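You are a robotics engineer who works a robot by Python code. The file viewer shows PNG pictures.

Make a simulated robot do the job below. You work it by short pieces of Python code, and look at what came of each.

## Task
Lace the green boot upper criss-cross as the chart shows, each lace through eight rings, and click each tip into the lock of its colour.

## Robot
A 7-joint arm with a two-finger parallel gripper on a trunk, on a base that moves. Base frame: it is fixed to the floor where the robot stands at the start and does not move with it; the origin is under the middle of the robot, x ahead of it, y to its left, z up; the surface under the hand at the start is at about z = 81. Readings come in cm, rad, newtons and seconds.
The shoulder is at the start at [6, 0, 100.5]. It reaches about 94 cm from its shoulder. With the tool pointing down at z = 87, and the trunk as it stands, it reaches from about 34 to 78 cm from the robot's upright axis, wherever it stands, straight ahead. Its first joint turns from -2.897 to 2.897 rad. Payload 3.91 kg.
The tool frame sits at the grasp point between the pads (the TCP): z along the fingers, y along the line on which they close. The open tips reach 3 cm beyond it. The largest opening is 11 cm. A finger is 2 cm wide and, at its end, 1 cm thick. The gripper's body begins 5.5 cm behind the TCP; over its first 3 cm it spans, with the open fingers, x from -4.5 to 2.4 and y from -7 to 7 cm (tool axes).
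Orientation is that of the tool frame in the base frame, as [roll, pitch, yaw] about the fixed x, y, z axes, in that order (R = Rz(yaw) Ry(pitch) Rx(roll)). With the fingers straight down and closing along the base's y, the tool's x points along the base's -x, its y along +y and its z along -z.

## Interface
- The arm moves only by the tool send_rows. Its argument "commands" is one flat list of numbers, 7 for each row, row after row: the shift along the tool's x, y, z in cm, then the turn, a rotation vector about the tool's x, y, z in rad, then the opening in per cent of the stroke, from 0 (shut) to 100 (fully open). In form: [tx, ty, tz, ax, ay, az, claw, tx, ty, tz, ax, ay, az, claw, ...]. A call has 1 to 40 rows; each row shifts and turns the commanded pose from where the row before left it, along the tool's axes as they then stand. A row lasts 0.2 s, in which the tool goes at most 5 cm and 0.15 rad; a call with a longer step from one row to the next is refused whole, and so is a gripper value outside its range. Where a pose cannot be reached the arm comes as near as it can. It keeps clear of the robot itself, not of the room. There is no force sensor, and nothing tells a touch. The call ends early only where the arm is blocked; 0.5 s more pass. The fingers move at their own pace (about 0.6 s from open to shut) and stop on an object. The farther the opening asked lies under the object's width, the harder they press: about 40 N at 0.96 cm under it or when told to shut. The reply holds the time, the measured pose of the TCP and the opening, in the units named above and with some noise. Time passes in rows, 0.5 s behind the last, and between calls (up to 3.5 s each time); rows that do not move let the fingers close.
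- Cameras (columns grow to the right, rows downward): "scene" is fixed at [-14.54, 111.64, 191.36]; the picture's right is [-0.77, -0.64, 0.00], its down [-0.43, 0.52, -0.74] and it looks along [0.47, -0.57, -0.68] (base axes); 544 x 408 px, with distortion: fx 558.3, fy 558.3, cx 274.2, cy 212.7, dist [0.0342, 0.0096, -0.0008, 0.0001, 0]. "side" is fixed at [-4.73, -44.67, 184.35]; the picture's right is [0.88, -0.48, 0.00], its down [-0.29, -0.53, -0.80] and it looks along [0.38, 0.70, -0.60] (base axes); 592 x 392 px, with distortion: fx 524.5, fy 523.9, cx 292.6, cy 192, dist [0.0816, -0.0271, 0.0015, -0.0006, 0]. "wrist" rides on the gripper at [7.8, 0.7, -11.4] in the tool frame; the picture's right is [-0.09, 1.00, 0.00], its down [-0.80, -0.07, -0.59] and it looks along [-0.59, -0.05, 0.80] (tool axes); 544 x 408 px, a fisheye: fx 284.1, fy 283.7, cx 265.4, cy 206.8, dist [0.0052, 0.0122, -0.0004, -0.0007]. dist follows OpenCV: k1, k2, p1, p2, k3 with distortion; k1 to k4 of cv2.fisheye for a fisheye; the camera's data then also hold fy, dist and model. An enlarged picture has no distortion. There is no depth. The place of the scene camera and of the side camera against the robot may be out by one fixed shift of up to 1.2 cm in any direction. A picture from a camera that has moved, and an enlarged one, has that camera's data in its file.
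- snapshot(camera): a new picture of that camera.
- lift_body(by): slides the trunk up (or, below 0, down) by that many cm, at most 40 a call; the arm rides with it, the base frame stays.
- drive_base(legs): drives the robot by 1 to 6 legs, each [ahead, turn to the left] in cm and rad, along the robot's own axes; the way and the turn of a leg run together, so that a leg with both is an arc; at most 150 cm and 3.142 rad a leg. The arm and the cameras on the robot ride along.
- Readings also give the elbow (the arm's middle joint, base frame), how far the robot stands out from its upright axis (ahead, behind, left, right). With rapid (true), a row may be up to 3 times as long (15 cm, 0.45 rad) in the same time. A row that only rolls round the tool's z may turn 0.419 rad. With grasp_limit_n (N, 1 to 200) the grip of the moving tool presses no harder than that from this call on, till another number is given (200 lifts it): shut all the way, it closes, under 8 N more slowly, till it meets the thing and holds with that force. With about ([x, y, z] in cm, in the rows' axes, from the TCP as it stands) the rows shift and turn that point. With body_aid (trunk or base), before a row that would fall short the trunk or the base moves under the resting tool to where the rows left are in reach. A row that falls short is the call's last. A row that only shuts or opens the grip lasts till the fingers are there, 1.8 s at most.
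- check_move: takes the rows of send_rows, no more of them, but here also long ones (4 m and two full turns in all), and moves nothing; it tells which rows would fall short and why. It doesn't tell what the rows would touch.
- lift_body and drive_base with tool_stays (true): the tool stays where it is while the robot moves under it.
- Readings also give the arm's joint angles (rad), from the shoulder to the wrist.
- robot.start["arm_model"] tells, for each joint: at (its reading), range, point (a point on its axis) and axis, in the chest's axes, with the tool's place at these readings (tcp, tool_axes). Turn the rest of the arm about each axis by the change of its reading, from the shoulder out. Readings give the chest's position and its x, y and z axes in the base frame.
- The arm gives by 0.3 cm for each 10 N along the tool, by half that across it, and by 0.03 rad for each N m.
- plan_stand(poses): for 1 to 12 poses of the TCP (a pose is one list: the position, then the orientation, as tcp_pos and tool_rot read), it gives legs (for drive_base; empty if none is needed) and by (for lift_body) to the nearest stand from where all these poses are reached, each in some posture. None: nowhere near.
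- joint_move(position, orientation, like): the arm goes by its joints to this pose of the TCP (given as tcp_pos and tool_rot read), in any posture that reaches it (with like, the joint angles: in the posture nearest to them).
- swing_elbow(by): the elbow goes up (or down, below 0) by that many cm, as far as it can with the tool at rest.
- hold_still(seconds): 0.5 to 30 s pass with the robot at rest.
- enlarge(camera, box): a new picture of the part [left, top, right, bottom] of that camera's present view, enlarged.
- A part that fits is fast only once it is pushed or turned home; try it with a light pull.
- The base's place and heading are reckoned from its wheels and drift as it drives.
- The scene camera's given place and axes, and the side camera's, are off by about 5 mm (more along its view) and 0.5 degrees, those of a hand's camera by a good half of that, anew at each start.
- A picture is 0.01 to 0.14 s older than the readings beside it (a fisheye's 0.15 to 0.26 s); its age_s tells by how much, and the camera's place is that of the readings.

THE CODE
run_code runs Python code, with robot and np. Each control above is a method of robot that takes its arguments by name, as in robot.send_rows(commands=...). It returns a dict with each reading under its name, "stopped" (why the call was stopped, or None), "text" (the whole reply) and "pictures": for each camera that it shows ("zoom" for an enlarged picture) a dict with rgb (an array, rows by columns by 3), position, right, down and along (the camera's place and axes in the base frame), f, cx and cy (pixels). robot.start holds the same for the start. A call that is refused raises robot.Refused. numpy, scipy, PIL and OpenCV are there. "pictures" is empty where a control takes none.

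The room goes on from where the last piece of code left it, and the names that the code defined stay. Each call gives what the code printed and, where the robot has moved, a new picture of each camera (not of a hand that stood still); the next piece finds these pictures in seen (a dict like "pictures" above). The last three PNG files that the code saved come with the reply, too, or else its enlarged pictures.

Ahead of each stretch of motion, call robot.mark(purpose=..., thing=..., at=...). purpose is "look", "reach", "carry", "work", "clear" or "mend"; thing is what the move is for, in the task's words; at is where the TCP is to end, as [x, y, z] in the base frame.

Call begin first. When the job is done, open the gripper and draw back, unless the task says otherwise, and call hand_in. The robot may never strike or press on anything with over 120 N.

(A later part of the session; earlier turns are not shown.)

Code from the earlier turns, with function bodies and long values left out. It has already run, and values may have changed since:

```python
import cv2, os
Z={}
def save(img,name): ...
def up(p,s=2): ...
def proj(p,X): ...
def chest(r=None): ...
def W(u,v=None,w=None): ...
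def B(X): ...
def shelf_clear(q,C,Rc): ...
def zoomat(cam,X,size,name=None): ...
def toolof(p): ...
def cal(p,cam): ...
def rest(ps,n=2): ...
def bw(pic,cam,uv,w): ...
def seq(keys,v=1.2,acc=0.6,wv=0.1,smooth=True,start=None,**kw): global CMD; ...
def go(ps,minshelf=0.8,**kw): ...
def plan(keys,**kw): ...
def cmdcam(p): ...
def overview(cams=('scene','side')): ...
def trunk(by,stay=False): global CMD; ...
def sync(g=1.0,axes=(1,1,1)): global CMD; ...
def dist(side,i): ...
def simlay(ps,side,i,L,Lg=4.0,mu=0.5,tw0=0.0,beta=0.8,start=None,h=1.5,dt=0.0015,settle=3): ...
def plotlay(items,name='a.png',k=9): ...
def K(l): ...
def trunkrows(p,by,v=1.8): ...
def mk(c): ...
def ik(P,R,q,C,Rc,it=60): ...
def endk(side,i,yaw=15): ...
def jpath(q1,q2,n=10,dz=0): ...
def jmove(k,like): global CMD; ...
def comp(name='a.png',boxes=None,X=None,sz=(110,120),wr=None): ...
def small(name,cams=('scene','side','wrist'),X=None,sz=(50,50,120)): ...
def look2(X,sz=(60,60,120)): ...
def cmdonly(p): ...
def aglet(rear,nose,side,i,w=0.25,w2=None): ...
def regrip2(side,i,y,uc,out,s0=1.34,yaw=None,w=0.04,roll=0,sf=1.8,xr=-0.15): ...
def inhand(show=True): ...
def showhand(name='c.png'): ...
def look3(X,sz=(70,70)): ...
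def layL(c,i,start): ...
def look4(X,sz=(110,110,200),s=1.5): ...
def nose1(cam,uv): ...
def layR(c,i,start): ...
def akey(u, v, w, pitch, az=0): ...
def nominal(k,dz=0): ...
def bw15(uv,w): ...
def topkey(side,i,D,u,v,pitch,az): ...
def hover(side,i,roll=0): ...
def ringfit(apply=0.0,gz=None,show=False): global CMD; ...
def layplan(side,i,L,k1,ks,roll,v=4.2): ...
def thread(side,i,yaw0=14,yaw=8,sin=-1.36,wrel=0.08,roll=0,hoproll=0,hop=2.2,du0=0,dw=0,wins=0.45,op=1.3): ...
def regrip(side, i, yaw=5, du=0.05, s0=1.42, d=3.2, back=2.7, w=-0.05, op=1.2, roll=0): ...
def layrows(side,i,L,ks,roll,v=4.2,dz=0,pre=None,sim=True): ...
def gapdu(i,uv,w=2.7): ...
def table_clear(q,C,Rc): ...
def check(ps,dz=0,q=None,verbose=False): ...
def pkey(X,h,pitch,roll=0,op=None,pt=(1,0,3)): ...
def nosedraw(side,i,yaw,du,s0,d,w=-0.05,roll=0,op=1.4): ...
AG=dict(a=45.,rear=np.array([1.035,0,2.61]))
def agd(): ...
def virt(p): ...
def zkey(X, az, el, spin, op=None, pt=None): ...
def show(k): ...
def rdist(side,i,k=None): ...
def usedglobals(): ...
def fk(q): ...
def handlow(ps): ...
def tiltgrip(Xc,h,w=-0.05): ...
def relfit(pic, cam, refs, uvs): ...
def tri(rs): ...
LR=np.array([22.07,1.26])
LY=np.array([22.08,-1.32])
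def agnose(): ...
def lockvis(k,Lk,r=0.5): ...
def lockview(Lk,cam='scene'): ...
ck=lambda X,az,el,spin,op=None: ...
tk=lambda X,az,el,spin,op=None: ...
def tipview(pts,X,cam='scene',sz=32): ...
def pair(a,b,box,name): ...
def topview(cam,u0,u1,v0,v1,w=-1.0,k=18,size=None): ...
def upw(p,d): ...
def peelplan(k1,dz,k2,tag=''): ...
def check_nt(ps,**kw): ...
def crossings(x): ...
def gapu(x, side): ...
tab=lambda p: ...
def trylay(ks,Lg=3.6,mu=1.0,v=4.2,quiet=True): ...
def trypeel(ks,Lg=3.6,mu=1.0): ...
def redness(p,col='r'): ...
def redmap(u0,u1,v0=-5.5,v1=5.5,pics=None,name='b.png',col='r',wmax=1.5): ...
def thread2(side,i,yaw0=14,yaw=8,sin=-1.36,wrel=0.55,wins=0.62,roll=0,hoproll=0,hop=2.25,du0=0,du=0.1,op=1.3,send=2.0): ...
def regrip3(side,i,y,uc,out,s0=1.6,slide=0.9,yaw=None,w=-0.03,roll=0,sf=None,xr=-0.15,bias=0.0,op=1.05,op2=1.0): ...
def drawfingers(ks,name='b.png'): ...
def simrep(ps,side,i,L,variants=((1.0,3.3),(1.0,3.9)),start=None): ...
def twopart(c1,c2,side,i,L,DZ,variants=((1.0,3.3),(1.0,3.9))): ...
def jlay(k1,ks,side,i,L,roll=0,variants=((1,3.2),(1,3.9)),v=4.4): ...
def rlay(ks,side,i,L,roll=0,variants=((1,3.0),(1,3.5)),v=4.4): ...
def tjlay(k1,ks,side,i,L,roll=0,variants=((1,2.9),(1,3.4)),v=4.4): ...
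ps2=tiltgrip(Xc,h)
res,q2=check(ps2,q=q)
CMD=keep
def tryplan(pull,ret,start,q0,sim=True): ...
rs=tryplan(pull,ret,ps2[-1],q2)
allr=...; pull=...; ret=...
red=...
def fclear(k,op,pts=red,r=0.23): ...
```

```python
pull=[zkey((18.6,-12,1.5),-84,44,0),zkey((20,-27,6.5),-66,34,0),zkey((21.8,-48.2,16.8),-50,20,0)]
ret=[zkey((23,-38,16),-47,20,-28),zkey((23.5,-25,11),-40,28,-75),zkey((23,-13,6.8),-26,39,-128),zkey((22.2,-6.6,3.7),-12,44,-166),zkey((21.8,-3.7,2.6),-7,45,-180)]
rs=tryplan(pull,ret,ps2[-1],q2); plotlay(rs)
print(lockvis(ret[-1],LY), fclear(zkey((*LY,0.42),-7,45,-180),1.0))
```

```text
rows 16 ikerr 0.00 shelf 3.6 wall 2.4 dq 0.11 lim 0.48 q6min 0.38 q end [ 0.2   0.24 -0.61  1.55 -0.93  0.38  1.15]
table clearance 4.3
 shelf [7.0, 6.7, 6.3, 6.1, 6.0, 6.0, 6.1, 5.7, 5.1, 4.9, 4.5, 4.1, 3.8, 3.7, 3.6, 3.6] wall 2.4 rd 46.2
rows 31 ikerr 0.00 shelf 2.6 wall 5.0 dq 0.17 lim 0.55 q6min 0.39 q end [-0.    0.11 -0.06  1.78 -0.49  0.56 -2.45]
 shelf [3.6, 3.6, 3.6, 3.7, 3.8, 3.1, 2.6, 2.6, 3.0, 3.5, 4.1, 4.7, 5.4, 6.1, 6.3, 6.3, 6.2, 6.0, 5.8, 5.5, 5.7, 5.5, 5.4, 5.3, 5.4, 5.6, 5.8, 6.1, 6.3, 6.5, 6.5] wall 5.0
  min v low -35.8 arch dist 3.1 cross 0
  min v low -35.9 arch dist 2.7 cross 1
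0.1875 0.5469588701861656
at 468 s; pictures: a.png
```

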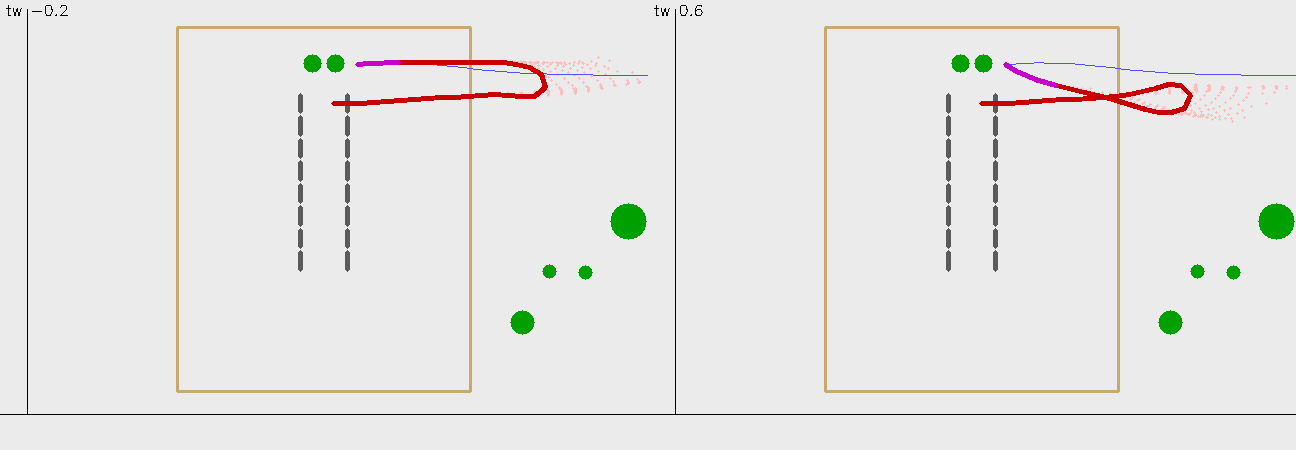

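```python
ps1=nosedraw(-1,8,yaw=5,du=0.28,s0=1.5,d=3.45,roll=14,w=-0.02)
j=[n for n,p in enumerate(ps1) if p[2]==0][0]
drawfingers([ps1[j-1],ps1[-1]])
res,q=check(ps1); print(res[:,1].round(1),res[:,2].round(1))
```

```text
rows 15 ikerr 0.00 shelf 1.7 wall 2.0 dq 0.11 lim 0.54 q6min 1.05 q end [ 0.05  0.44 -0.25  1.25  0.11  1.46  1.49]
table clearance 4.8
[2.9 3.  3.2 2.8 1.9 1.9 1.9 1.9 1.7 1.7 1.7 1.8 1.8 1.8 1.8] [5.5 5.  4.2 3.3 2.7 2.3 2.3 2.3 2.2 2.1 2.  2.  2.  2.  2. ]
at 468 s; pictures: b.png
```

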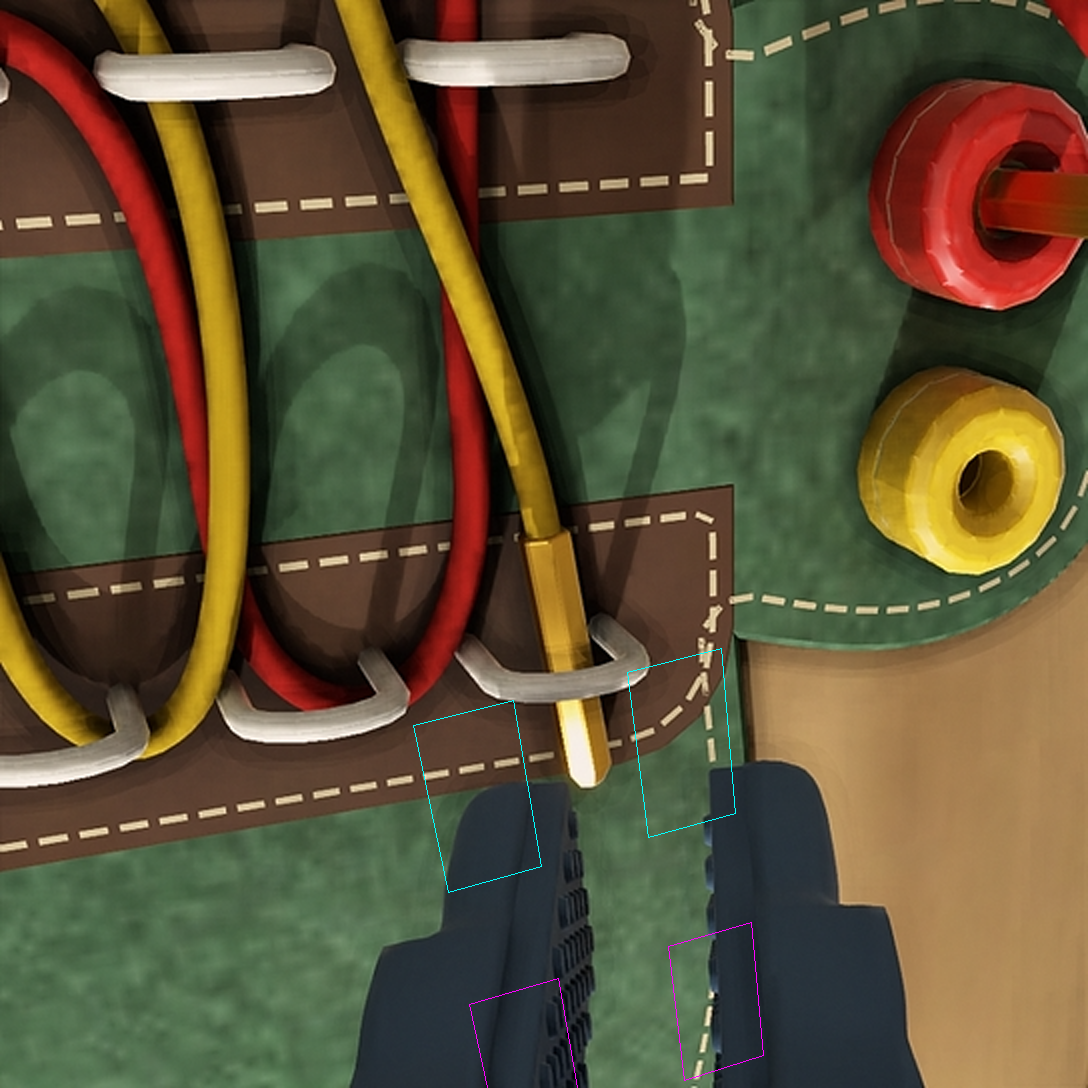

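```python
robot.mark(purpose='work',thing='draw yellow lace tip out of ring 8 (right)',at=[float(x) for x in ps1[-1][0]])
go(ps1)
look4(W(18,-5.5,0.5),(60,60,130),s=2)
```

```text
rows 15 ikerr 0.00 shelf 1.7 wall 2.0 dq 0.11 lim 0.54 q6min 1.05 q end [ 0.05  0.44 -0.25  1.25  0.11  1.46  1.49]
table clearance 4.8
t 471.8 stop None tipB [18.15 -7.59  0.07] err [-0.03 -0.06  0.01] rd [ 0.14 -0.17  0.1 ] rot err [-0.001, 0.0, -0.001] w 1.45 q [ 0.05  0.45 -0.25  1.24  0.11  1.47  1.49] chest z 72.05 shelf [1.7 1.8]
at 472 s; pictures: scene, wrist, side, a.png, c.png
```

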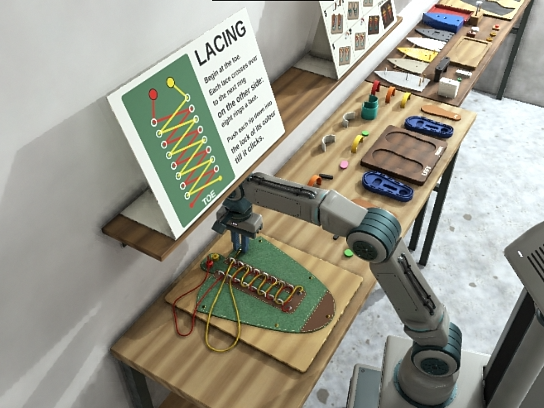

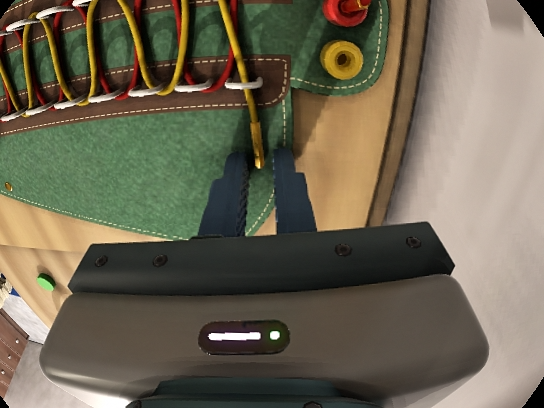

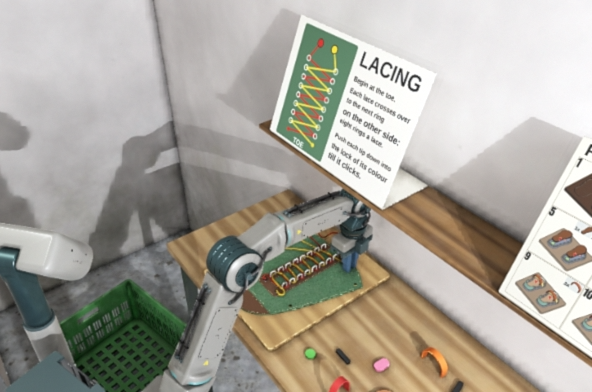

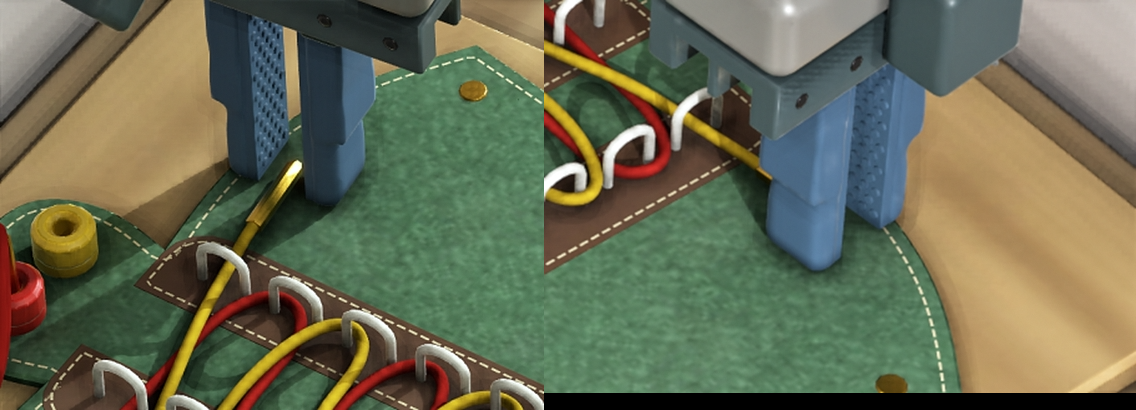

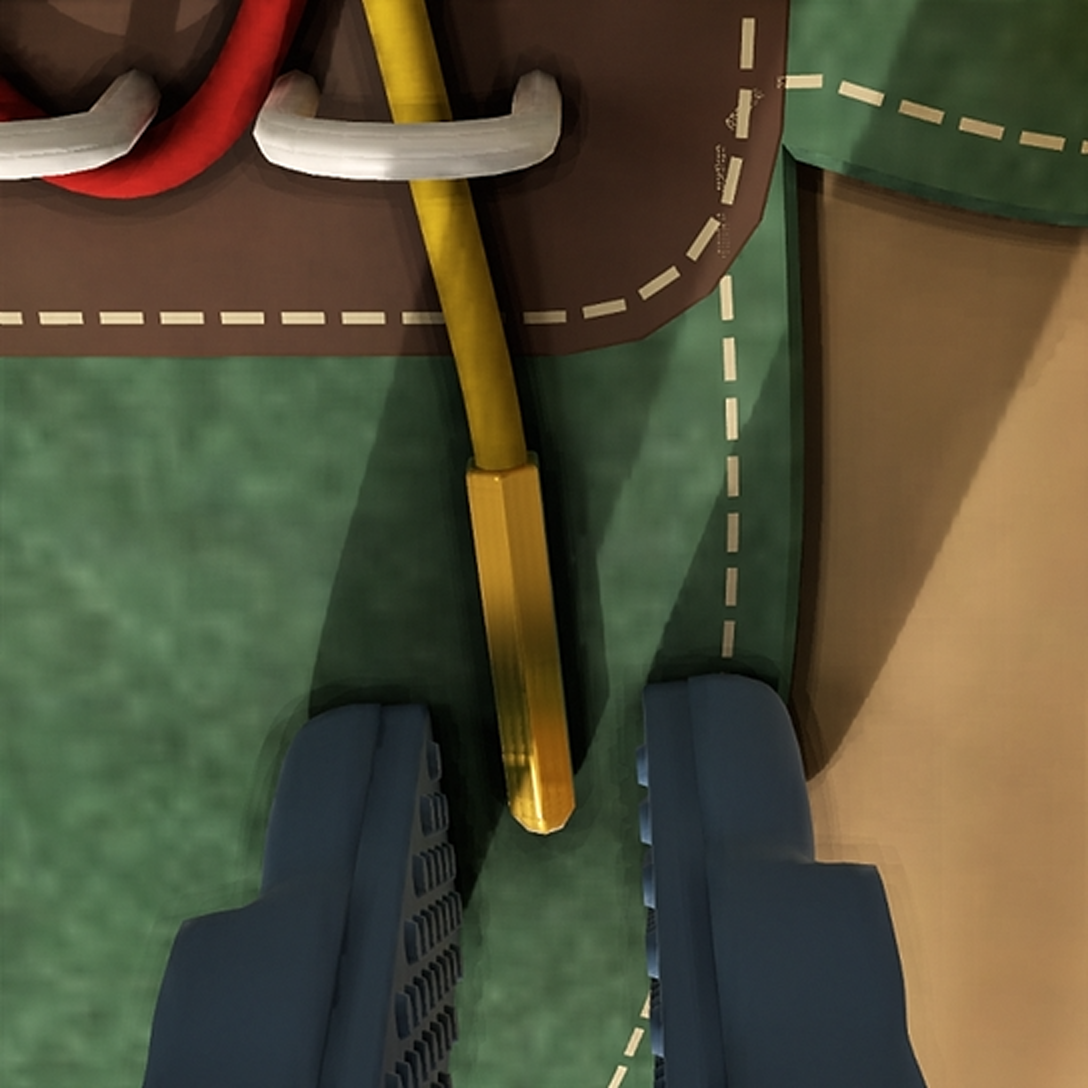

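```python
p=cmdonly(Z['wrist']); a=bw(p,'wrist',(502,464),0.22); b=bw(p,'wrist',(543,832),0.22); d=(b-a)[:2]; Ln=np.linalg.norm(d); d/=Ln
h=np.degrees(np.arctan2(d[1],d[0])); print(a,b,Ln,h)
Xc=a[:2]+0.47*d
ps2=tiltgrip(Xc,h); res,q2=check(ps2); print(res[:,1].round(1),res[:,2].round(1),handlow(ps2))
# clearance of hand body / camera to the red tip and rings
obs=np.vstack([red]+[[[ (i-1)*2.495+du_,s_*2.6,1.8] for du_ in(-.6,0,.6)] for s_ in(1,-1) for i in(5,6,7,8)])
print([round(fclear(k,k[2],obs,0.2),2) for k in ps2])
print('camera',[B(k[0]+k[1]@np.array([10.3,0.7,-11.4])).round(1).tolist() for k in ps2[-1:]])
```

```text
[17.9  -4.82  0.22] [18.15 -7.64  0.22] 2.829679722244509 -84.99784422009638
rows 12 ikerr 0.00 shelf 1.7 wall 2.0 dq 0.11 lim 0.47 q6min 1.46 q end [-0.36  0.56 -0.41  1.27 -0.55  1.54  1.84]
table clearance 4.2
[1.7 1.9 2.5 3.1 4.  5.3 6.4 7.2 7.2 7.2 7.2 7.2] [2.  2.1 2.3 2.4 2.5 2.6 2.7 2.8 2.8 2.8 2.8 2.8] (array([8.5, 8.3, 8. , 7.5, 6.9, 5.6, 4.3, 3.3, 3.3, 3.3, 3.3, 3.3]), array([ 0.1,  0.2,  0.3,  0.3,  0.3,  0.3,  0.3, -0. , -0. , -0. , -0. , -0. ]))
[np.float64(3.39), np.float64(3.01), np.float64(2.55), np.float64(2.05), np.float64(1.54), np.float64(1.04), np.float64(0.68), np.float64(0.28), np.float64(0.28), np.float64(0.28), np.float64(0.28), np.float64(0.28)]
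camera [[17.2, 11.5, 3.6]]
at 472 s; pictures: none, as the robot has not moved
```

```python
print('red',[round(float(fclear(k,k[2],red,0.2)),2) for k in ps2[-6:]])
ims=[]
for cam in ('scene','side'):
    z=zoomat(cam,W(21.5,3,2.5),44); c=cal(z,cam); im=up(z).copy()
    for p_ in red: u=proj(c,W(*p_))*2+.5; cv2.circle(im,(int(u[0]),int(u[1])),3,(0,255,255),-1)
    ims.append(im[:780,:1088]); Z['r'+cam]=z
save(ims[0],'a.png'); save(ims[1],'b.png')
```

```text
red [1.39, 0.79, 0.79, 0.79, 0.79, 0.79]
at 472 s; pictures: a.png, b.png
```

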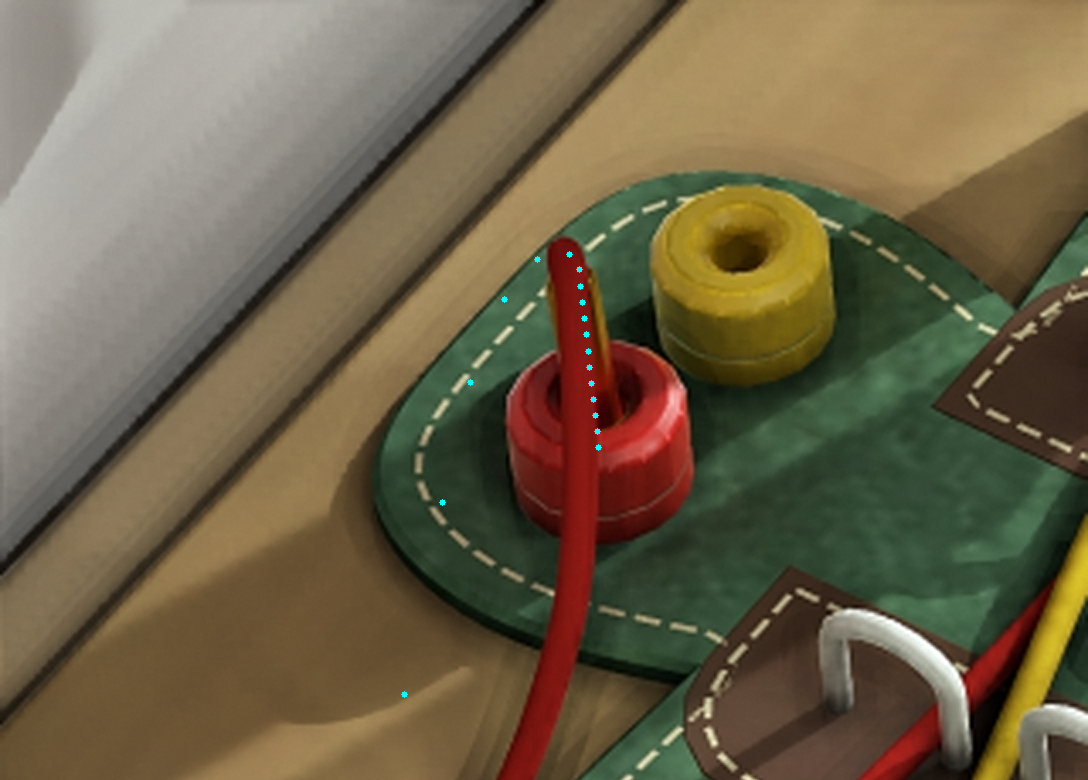

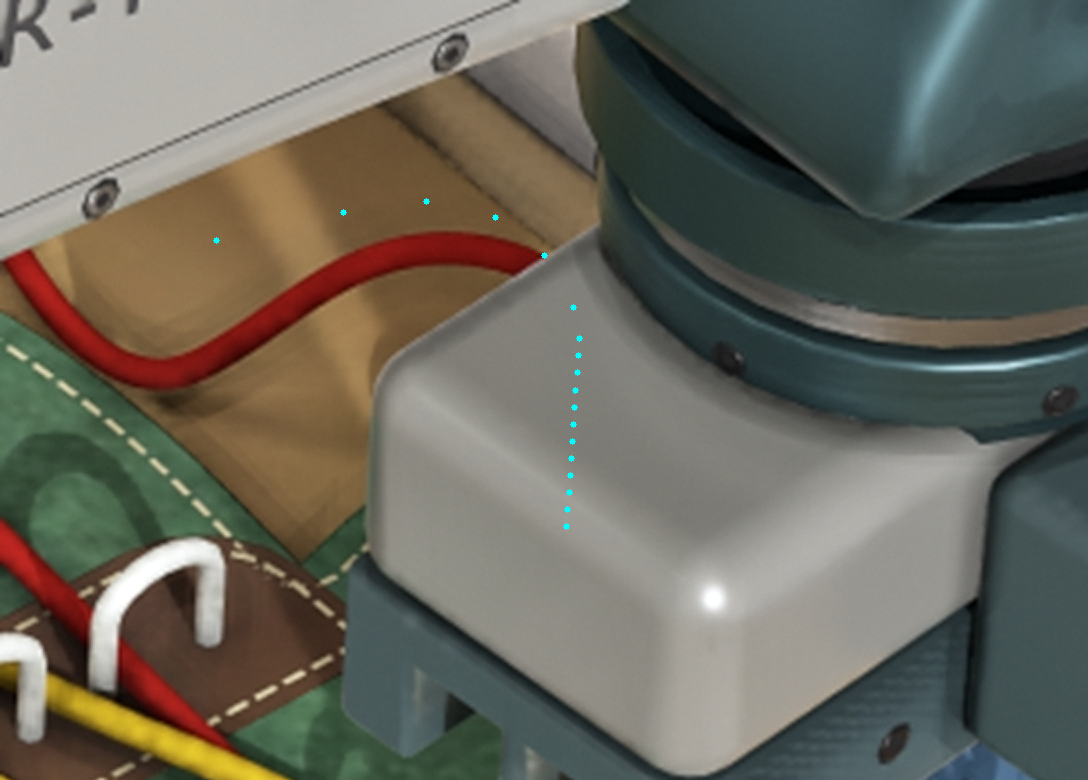

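```python
robot.mark(purpose='reach',thing='yellow lace tip, by its rear end',at=[float(x) for x in ps2[-1][0]])
go(ps2)
tipview([(a[0],a[1],0.22),(b[0],b[1],0.22)],(18,-5.8,0.5),cam='side',sz=40)
```

```text
rows 12 ikerr 0.00 shelf 1.7 wall 2.0 dq 0.11 lim 0.47 q6min 1.46 q end [-0.36  0.56 -0.41  1.27 -0.55  1.54  1.84]
table clearance 4.2
t 475.1 stop None tipB [17.84 -6.11  0.86] err [-0.18 -0.11  0.19] rd [ 0.   -0.08  0.19] rot err [-0.002, -0.006, -0.0] w 0.44 q [-0.36  0.56 -0.42  1.27 -0.56  1.54  1.84] chest z 72.05 shelf [7.1 2.7]
[379. 317.] [341. 343.] [499. 289.] [461. 315.] [325. 283.] [548. 446.] 
readings [-0.18 -0.11  0.19] [ 0.   -0.08  0.19]
[445. 460.] [488. 636.]
at 475 s; pictures: scene, wrist, side, b.png, c.png
```

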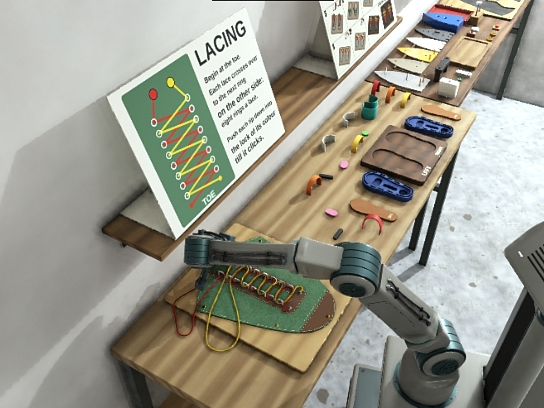

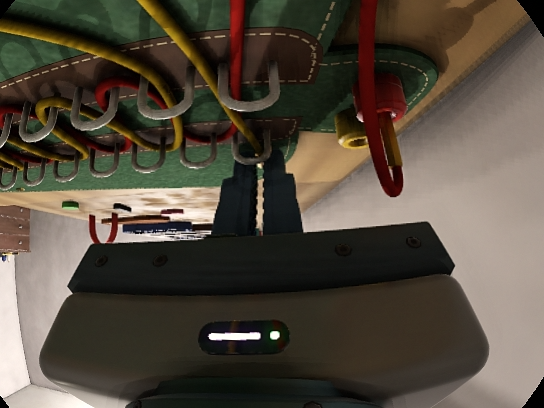

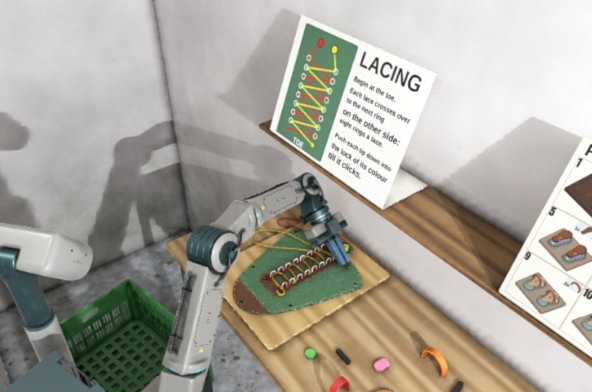

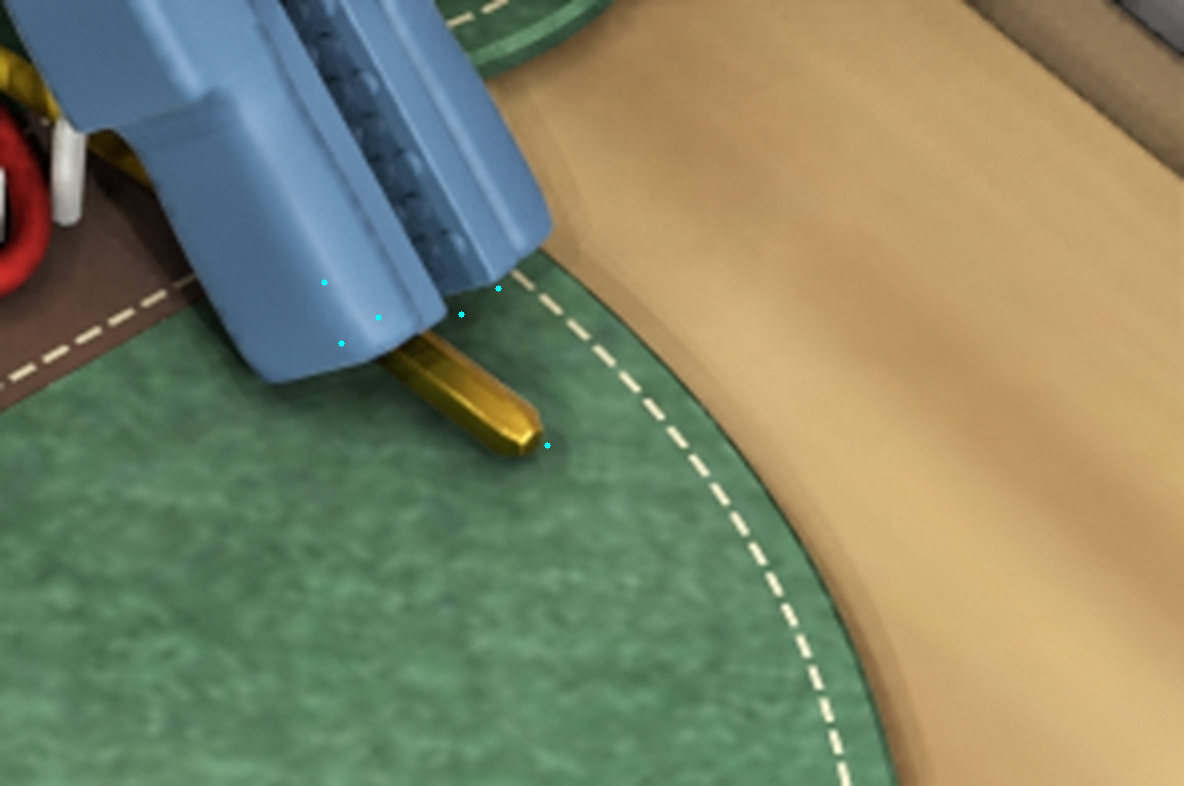

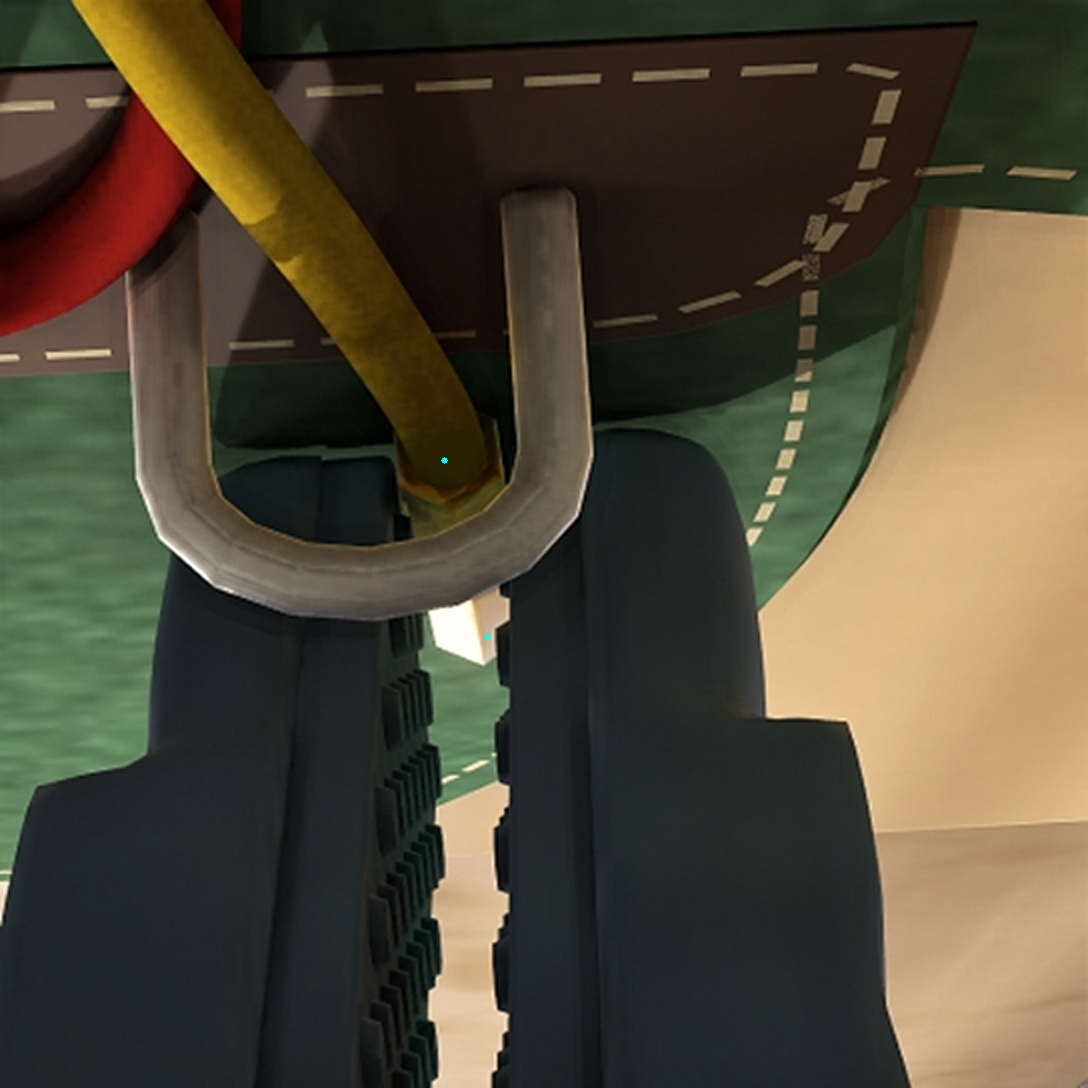

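```python
Z['ref_y']=robot.enlarge(camera='wrist',box=[215,110,305,200])['pictures']['zoom']
pull=[zkey((18.6,-12,1.5),-84,44,0),zkey((20,-27,6.5),-66,34,0),zkey((21.8,-47.9,16.7),-50,20,0)]
ps3=seq(pull,v=4,acc=0.6,v1=0.4); print(rdist(-1,8,ps3[-1]))
robot.mark(purpose='work',thing='pull yellow lace through ring 8 (right)',at=[float(x) for x in ps3[-1][0]])
go(ps3)
Z['now_y']=robot.enlarge(camera='wrist',box=[215,110,305,200])['pictures']['zoom']
save(np.hstack([Z['ref_y']['rgb'],Z['now_y']['rgb']]),'b.png')
look4(W(15,0,1),(80,80,170))
```

```text
45.86542328770558
rows 16 ikerr 0.00 shelf 3.7 wall 2.4 dq 0.12 lim 0.48 q6min 0.38 q end [ 0.18  0.24 -0.62  1.56 -0.93  0.38  1.17]
table clearance 4.3
t 478.8 stop None tipB [ 20.49 -46.74  16.39] err [-0.25 -0.09 -0.04] rd [-0.07  0.06  0.07] rot err [0.003, 0.003, -0.001] w 0.44 q [ 0.18  0.24 -0.62  1.55 -0.92  0.39  1.15] chest z 72.05 shelf [3.5 5.4]
at 479 s; pictures: scene, wrist, side, b.png, a.png, c.png
```

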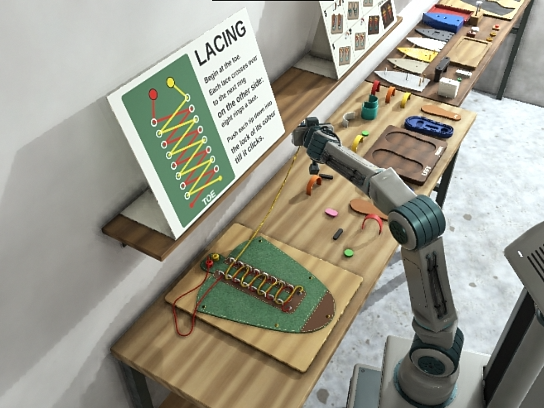

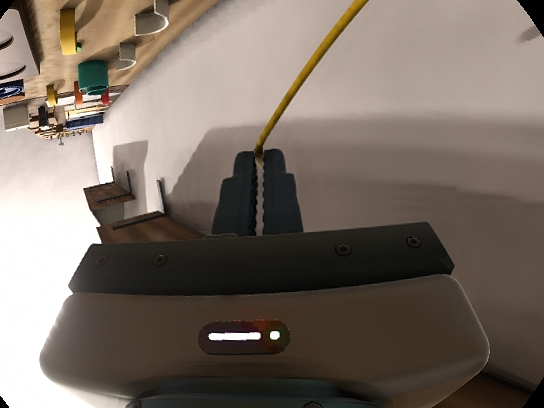

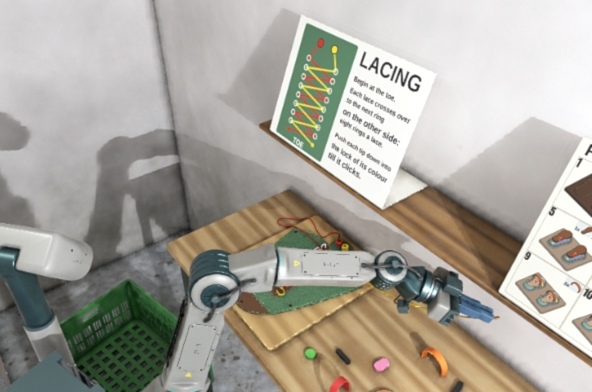

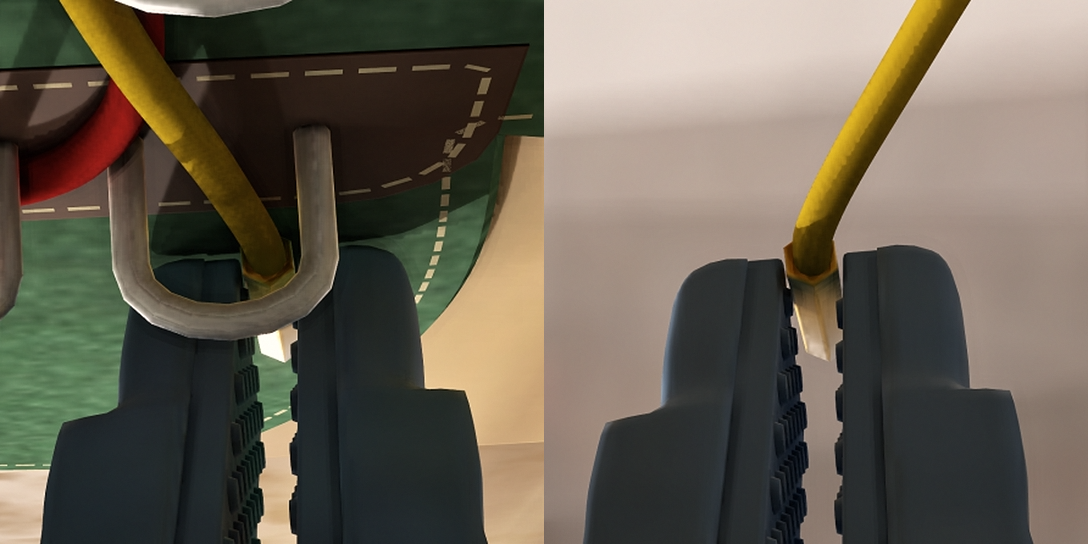

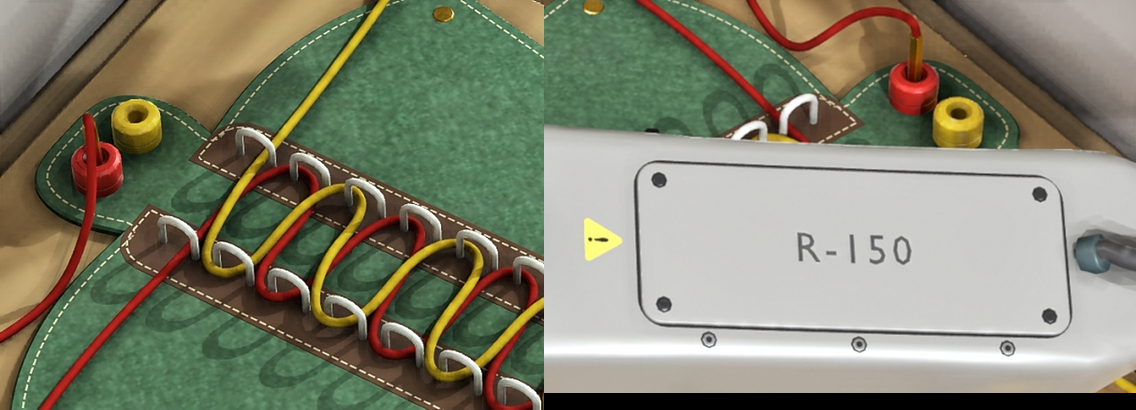

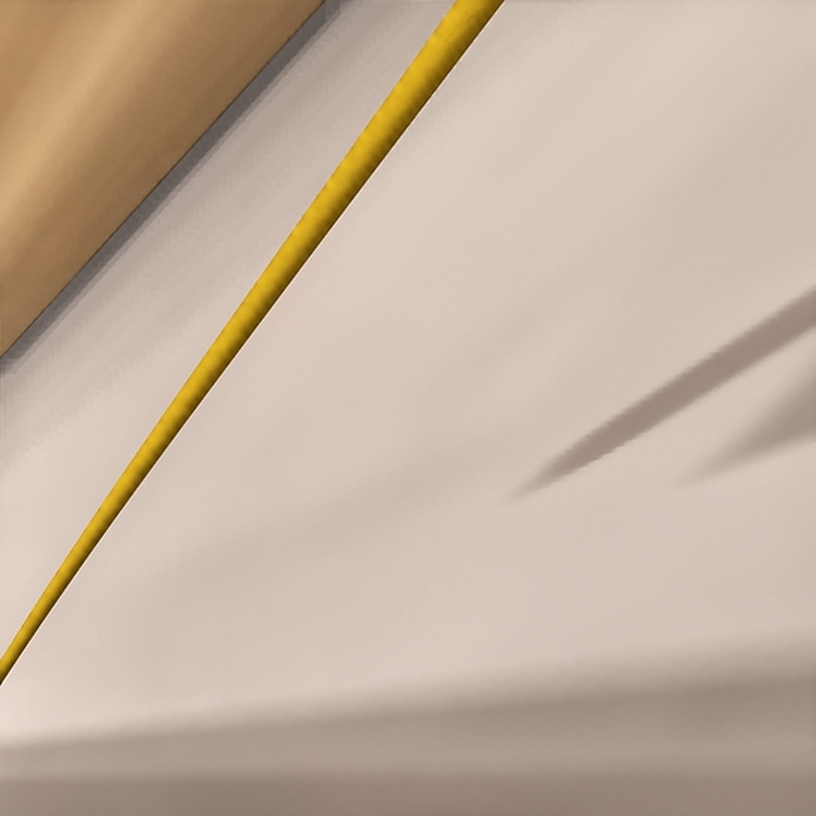

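```python
for off in ((21.8,-3.7,2.6),(21.8,-4.1,2.6),(21.8,-4.4,2.6),(21.0,-4.0,2.6),(21.0,-3.6,2.3),(20.3,-3.5,2.4),(19.6,-2.9,2.6)):
    print(off,lockvis(zkey(off,-7,45,-180),LY))
ret=[zkey((23,-38,16),-47,20,-28),zkey((23.5,-25,11),-40,28,-75),zkey((23,-13.5,6.8),-26,39,-128),zkey((22.2,-7,3.7),-12,44,-166),zkey((21.7,-4.3,2.6),-7,45,-180)]
ps4=seq(ret,v=4,acc=0.7,wv=0.14); res,q4=check(ps4); print(res[:,1].round(1).tolist(),handlow(ps4),[round(float(fclear(k,0.45)),1) for k in ps4[-8:]])
```

```text
(21.8, -3.7, 2.6) 0.1875
(21.8, -4.1, 2.6) 0.4375
(21.8, -4.4, 2.6) 0.5625
(21.0, -4.0, 2.6) 0.8125
(21.0, -3.6, 2.3) 0.75
(20.3, -3.5, 2.4) 1.0
(19.6, -2.9, 2.6) 1.0
rows 31 ikerr 0.00 shelf 2.5 wall 5.0 dq 0.17 lim 0.53 q6min 0.39 q end [-0.01  0.11 -0.07  1.78 -0.47  0.55 -2.47]
[3.7, 3.6, 3.7, 3.7, 3.9, 3.1, 2.5, 2.6, 2.9, 3.5, 4.1, 4.7, 5.4, 6.1, 6.3, 6.3, 6.2, 6.0, 5.8, 5.5, 5.7, 5.5, 5.4, 5.3, 5.4, 5.5, 5.8, 6.1, 6.3, 6.5, 6.5] (array([11.4, 11.3, 11.1, 10.8, 10.7, 10.7, 10.9, 11. , 10.9, 10.1,  9.4,  9. ,  8.8,  8.6,  8.3,  7.8,  7.4,  7.2,  7. ,  7. ,  6.8,  6.6,  6.5,
        6.5,  6.6,  6.8,  6.8,  6.9,  7. ,  7. ,  7. ]), array([15.5, 15.4, 15.2, 15. , 14.7, 14.3, 13.8, 13.1, 12.3, 11.5, 10.8, 10.2,  9.7,  9.4,  9. ,  8.5,  8. ,  7.6,  7.2,  6.8,  6.4,  6. ,  5.6,
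        5.2,  4.8,  4.4,  4.1,  3.9,  3.7,  3.5,  3.5])) [8.6, 7.9, 6.8, 5.8, 5.1, 4.6, 4.3, 4.1]
at 479 s; pictures: none, as the robot has not moved
```

```python
ret=[zkey((23,-38,16),-47,20,-28),zkey((23.5,-25,11),-40,28,-75),zkey((22.8,-13.5,6.8),-26,39,-128),zkey((21.5,-6.7,3.7),-12,44,-166),zkey((20.7,-3.7,2.6),-7,45,-180)]
ps4=rest(seq(ret,v=4,acc=0.7,wv=0.14),1)
robot.mark(purpose='carry',thing='yellow lace tip to the yellow lock',at=[float(x) for x in ps4[-1][0]])
go(ps4)
lockview(LY,'scene')
Z['now_y']=robot.enlarge(camera='wrist',box=[215,110,305,200])['pictures']['zoom']
save(np.hstack([Z['ref_y']['rgb'],Z['now_y']['rgb']]),'a.png')
```

```text
rows 32 ikerr 0.00 shelf 2.5 wall 5.0 dq 0.17 lim 0.57 q6min 0.39 q end [-0.04  0.09 -0.09  1.81 -0.5   0.55 -2.43]
t 485.8 stop None tipB [20.27 -3.65  4.34] err [ 0.01 -0.02  0.14] rd [-0.12 -0.05  0.  ] rot err [0.004, 0.003, 0.004] w 0.44 q [-0.02  0.09 -0.07  1.81 -0.49  0.55 -2.44] chest z 72.05 shelf [6.5 9. ]
[776.  71.] [795. 302.] [508. 518.] [519. 626.] readings [ 0.01 -0.02  0.14] [-0.12 -0.05  0.  ]
at 486 s; pictures: scene, wrist, side, b.png, c.png, a.png
```

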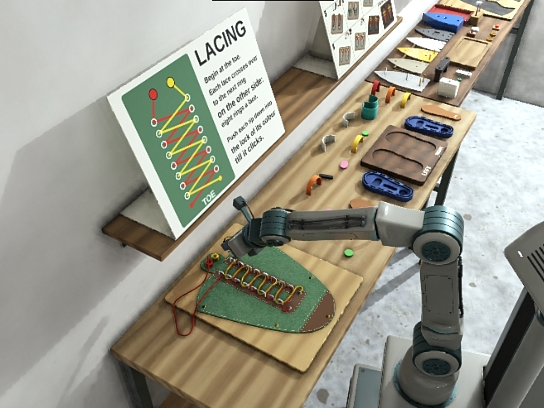

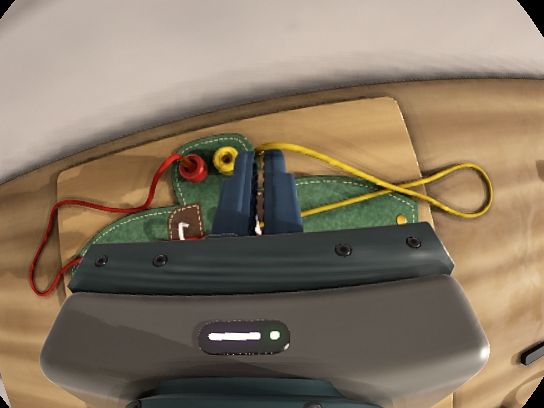

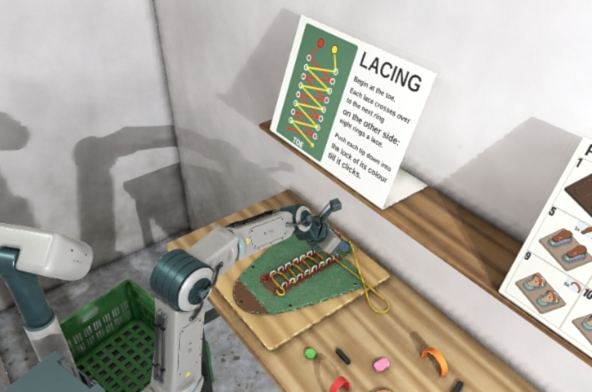

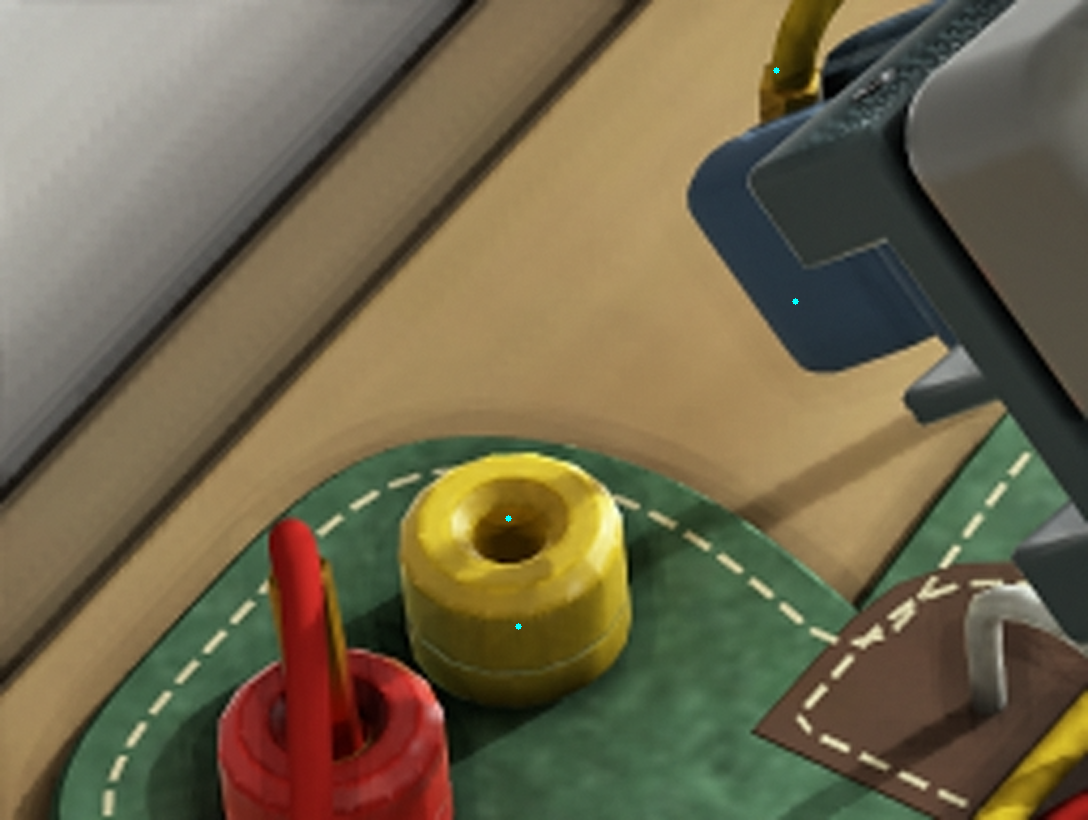

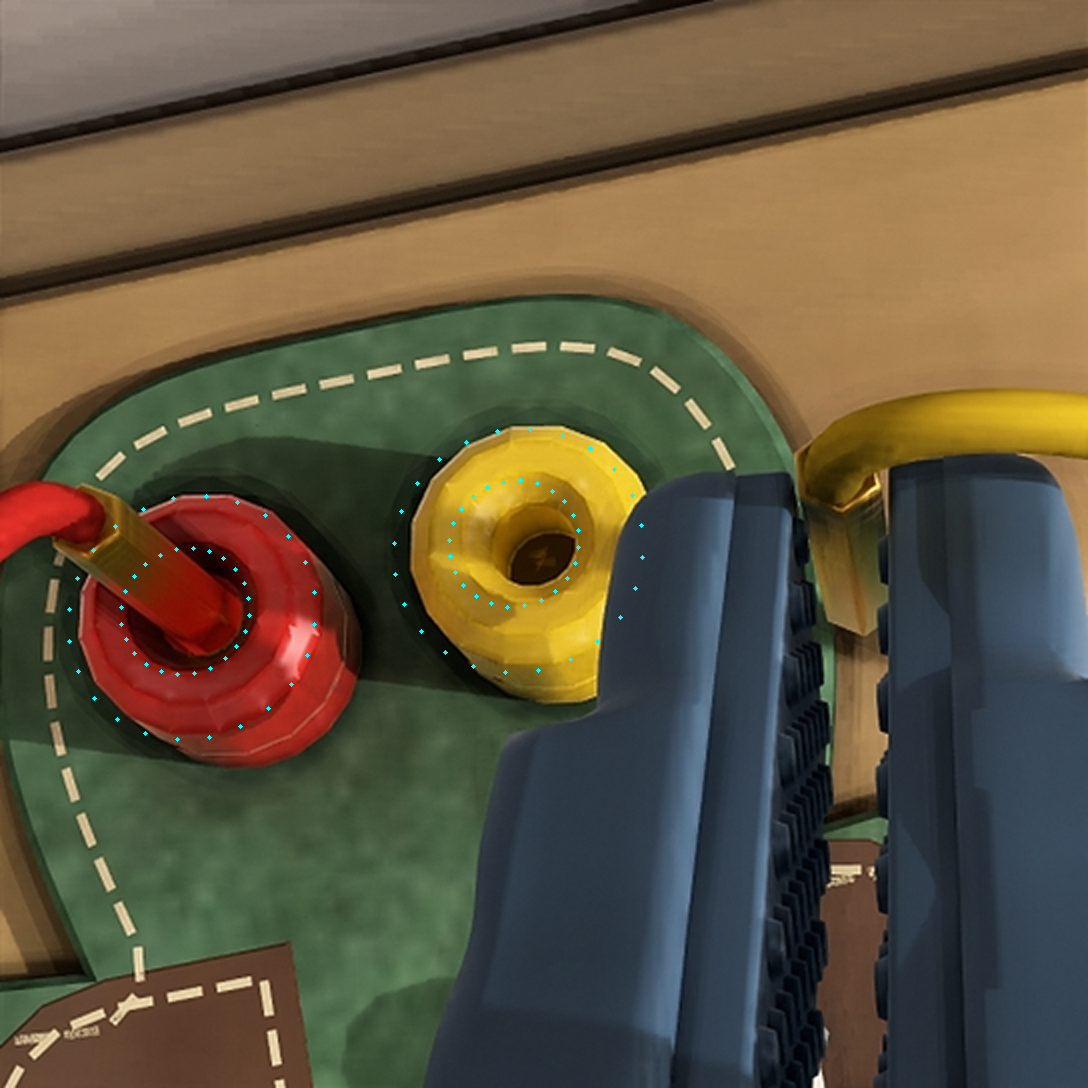

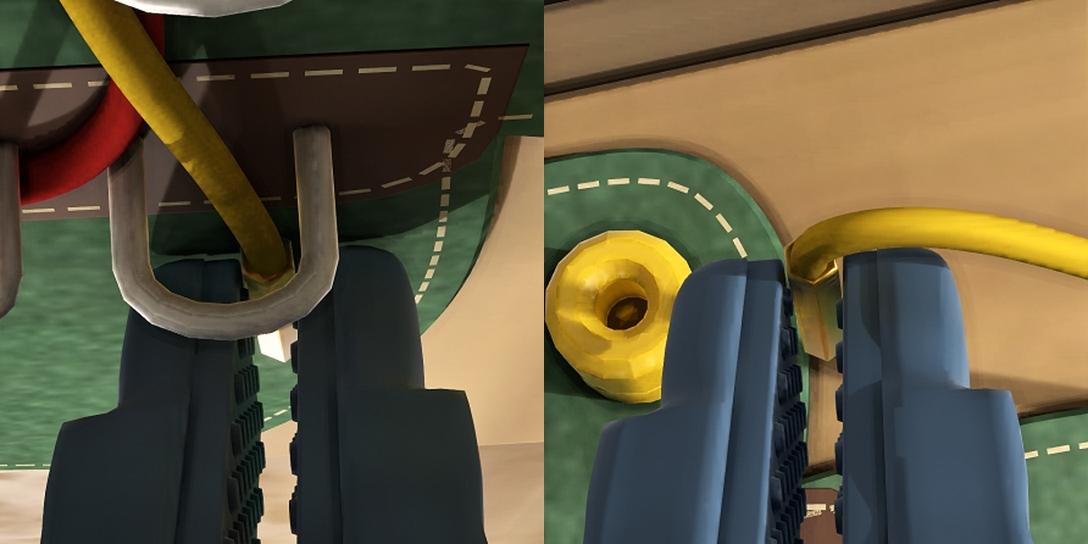

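```python
cw=cal(cmdonly(Z['wrist']),'wrist')
for w_ in (1.0,1.2,1.35,1.5):
    a_=bw(cmdonly(Z['wrist']),'wrist',(527,537),w_); b_=bw(cmdonly(Z['wrist']),'wrist',(198,604),w_); print(w_,a_,b_,np.linalg.norm(a_-b_).round(2))
P,R=CMD[:2]; im=up(Z['wrist']).copy()
rear=AG['rear']; dd=agd(); e1=np.array([0,1.,0]); e2=np.cross(dd,e1)
for s_,col in ((0,(0,255,255)),(2.55,(255,0,255))):
    for t in np.linspace(0,6.28,12,endpoint=False):
        u=proj(cw,P+R@(rear+s_*dd+0.24*(np.cos(t)*e1+np.sin(t)*e2)))*2+.5; cv2.circle(im,(int(u[0]),int(u[1])),2,col,-1)
save(cv2.resize(im[380:720,700:1000],None,fx=3,fy=3,interpolation=cv2.INTER_CUBIC),'c.png')
zs=zoomat('side',W(21.2,-2.7,2.8),36,'lk2'); cs=cal(zs,'side'); im=up(zs).copy()
for X in [P+R@AG['rear'],P+R@agnose(),W(*LY,1.35),W(*LY,0),W(*LR,1.35)]:
    u=proj(cs,X)*2+.5; print(u.round(0),end=' '); cv2.circle(im,(int(u[0]),int(u[1])),3,(0,255,255),-1)
save(im,'b.png')
```

```text
1.0 [22.29 -1.23  1.  ] [22.29  1.34  1.  ] 2.57
1.2 [22.22 -1.26  1.2 ] [22.21  1.28  1.2 ] 2.55
1.35 [22.16 -1.28  1.35] [22.16  1.24  1.35] 2.53
1.5 [22.11 -1.31  1.5 ] [22.1  1.2  1.5] 2.51
[436. 168.] [417. 406.] [347. 297.] [338. 407.] [156. 140.]
at 486 s; pictures: c.png, b.png
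```

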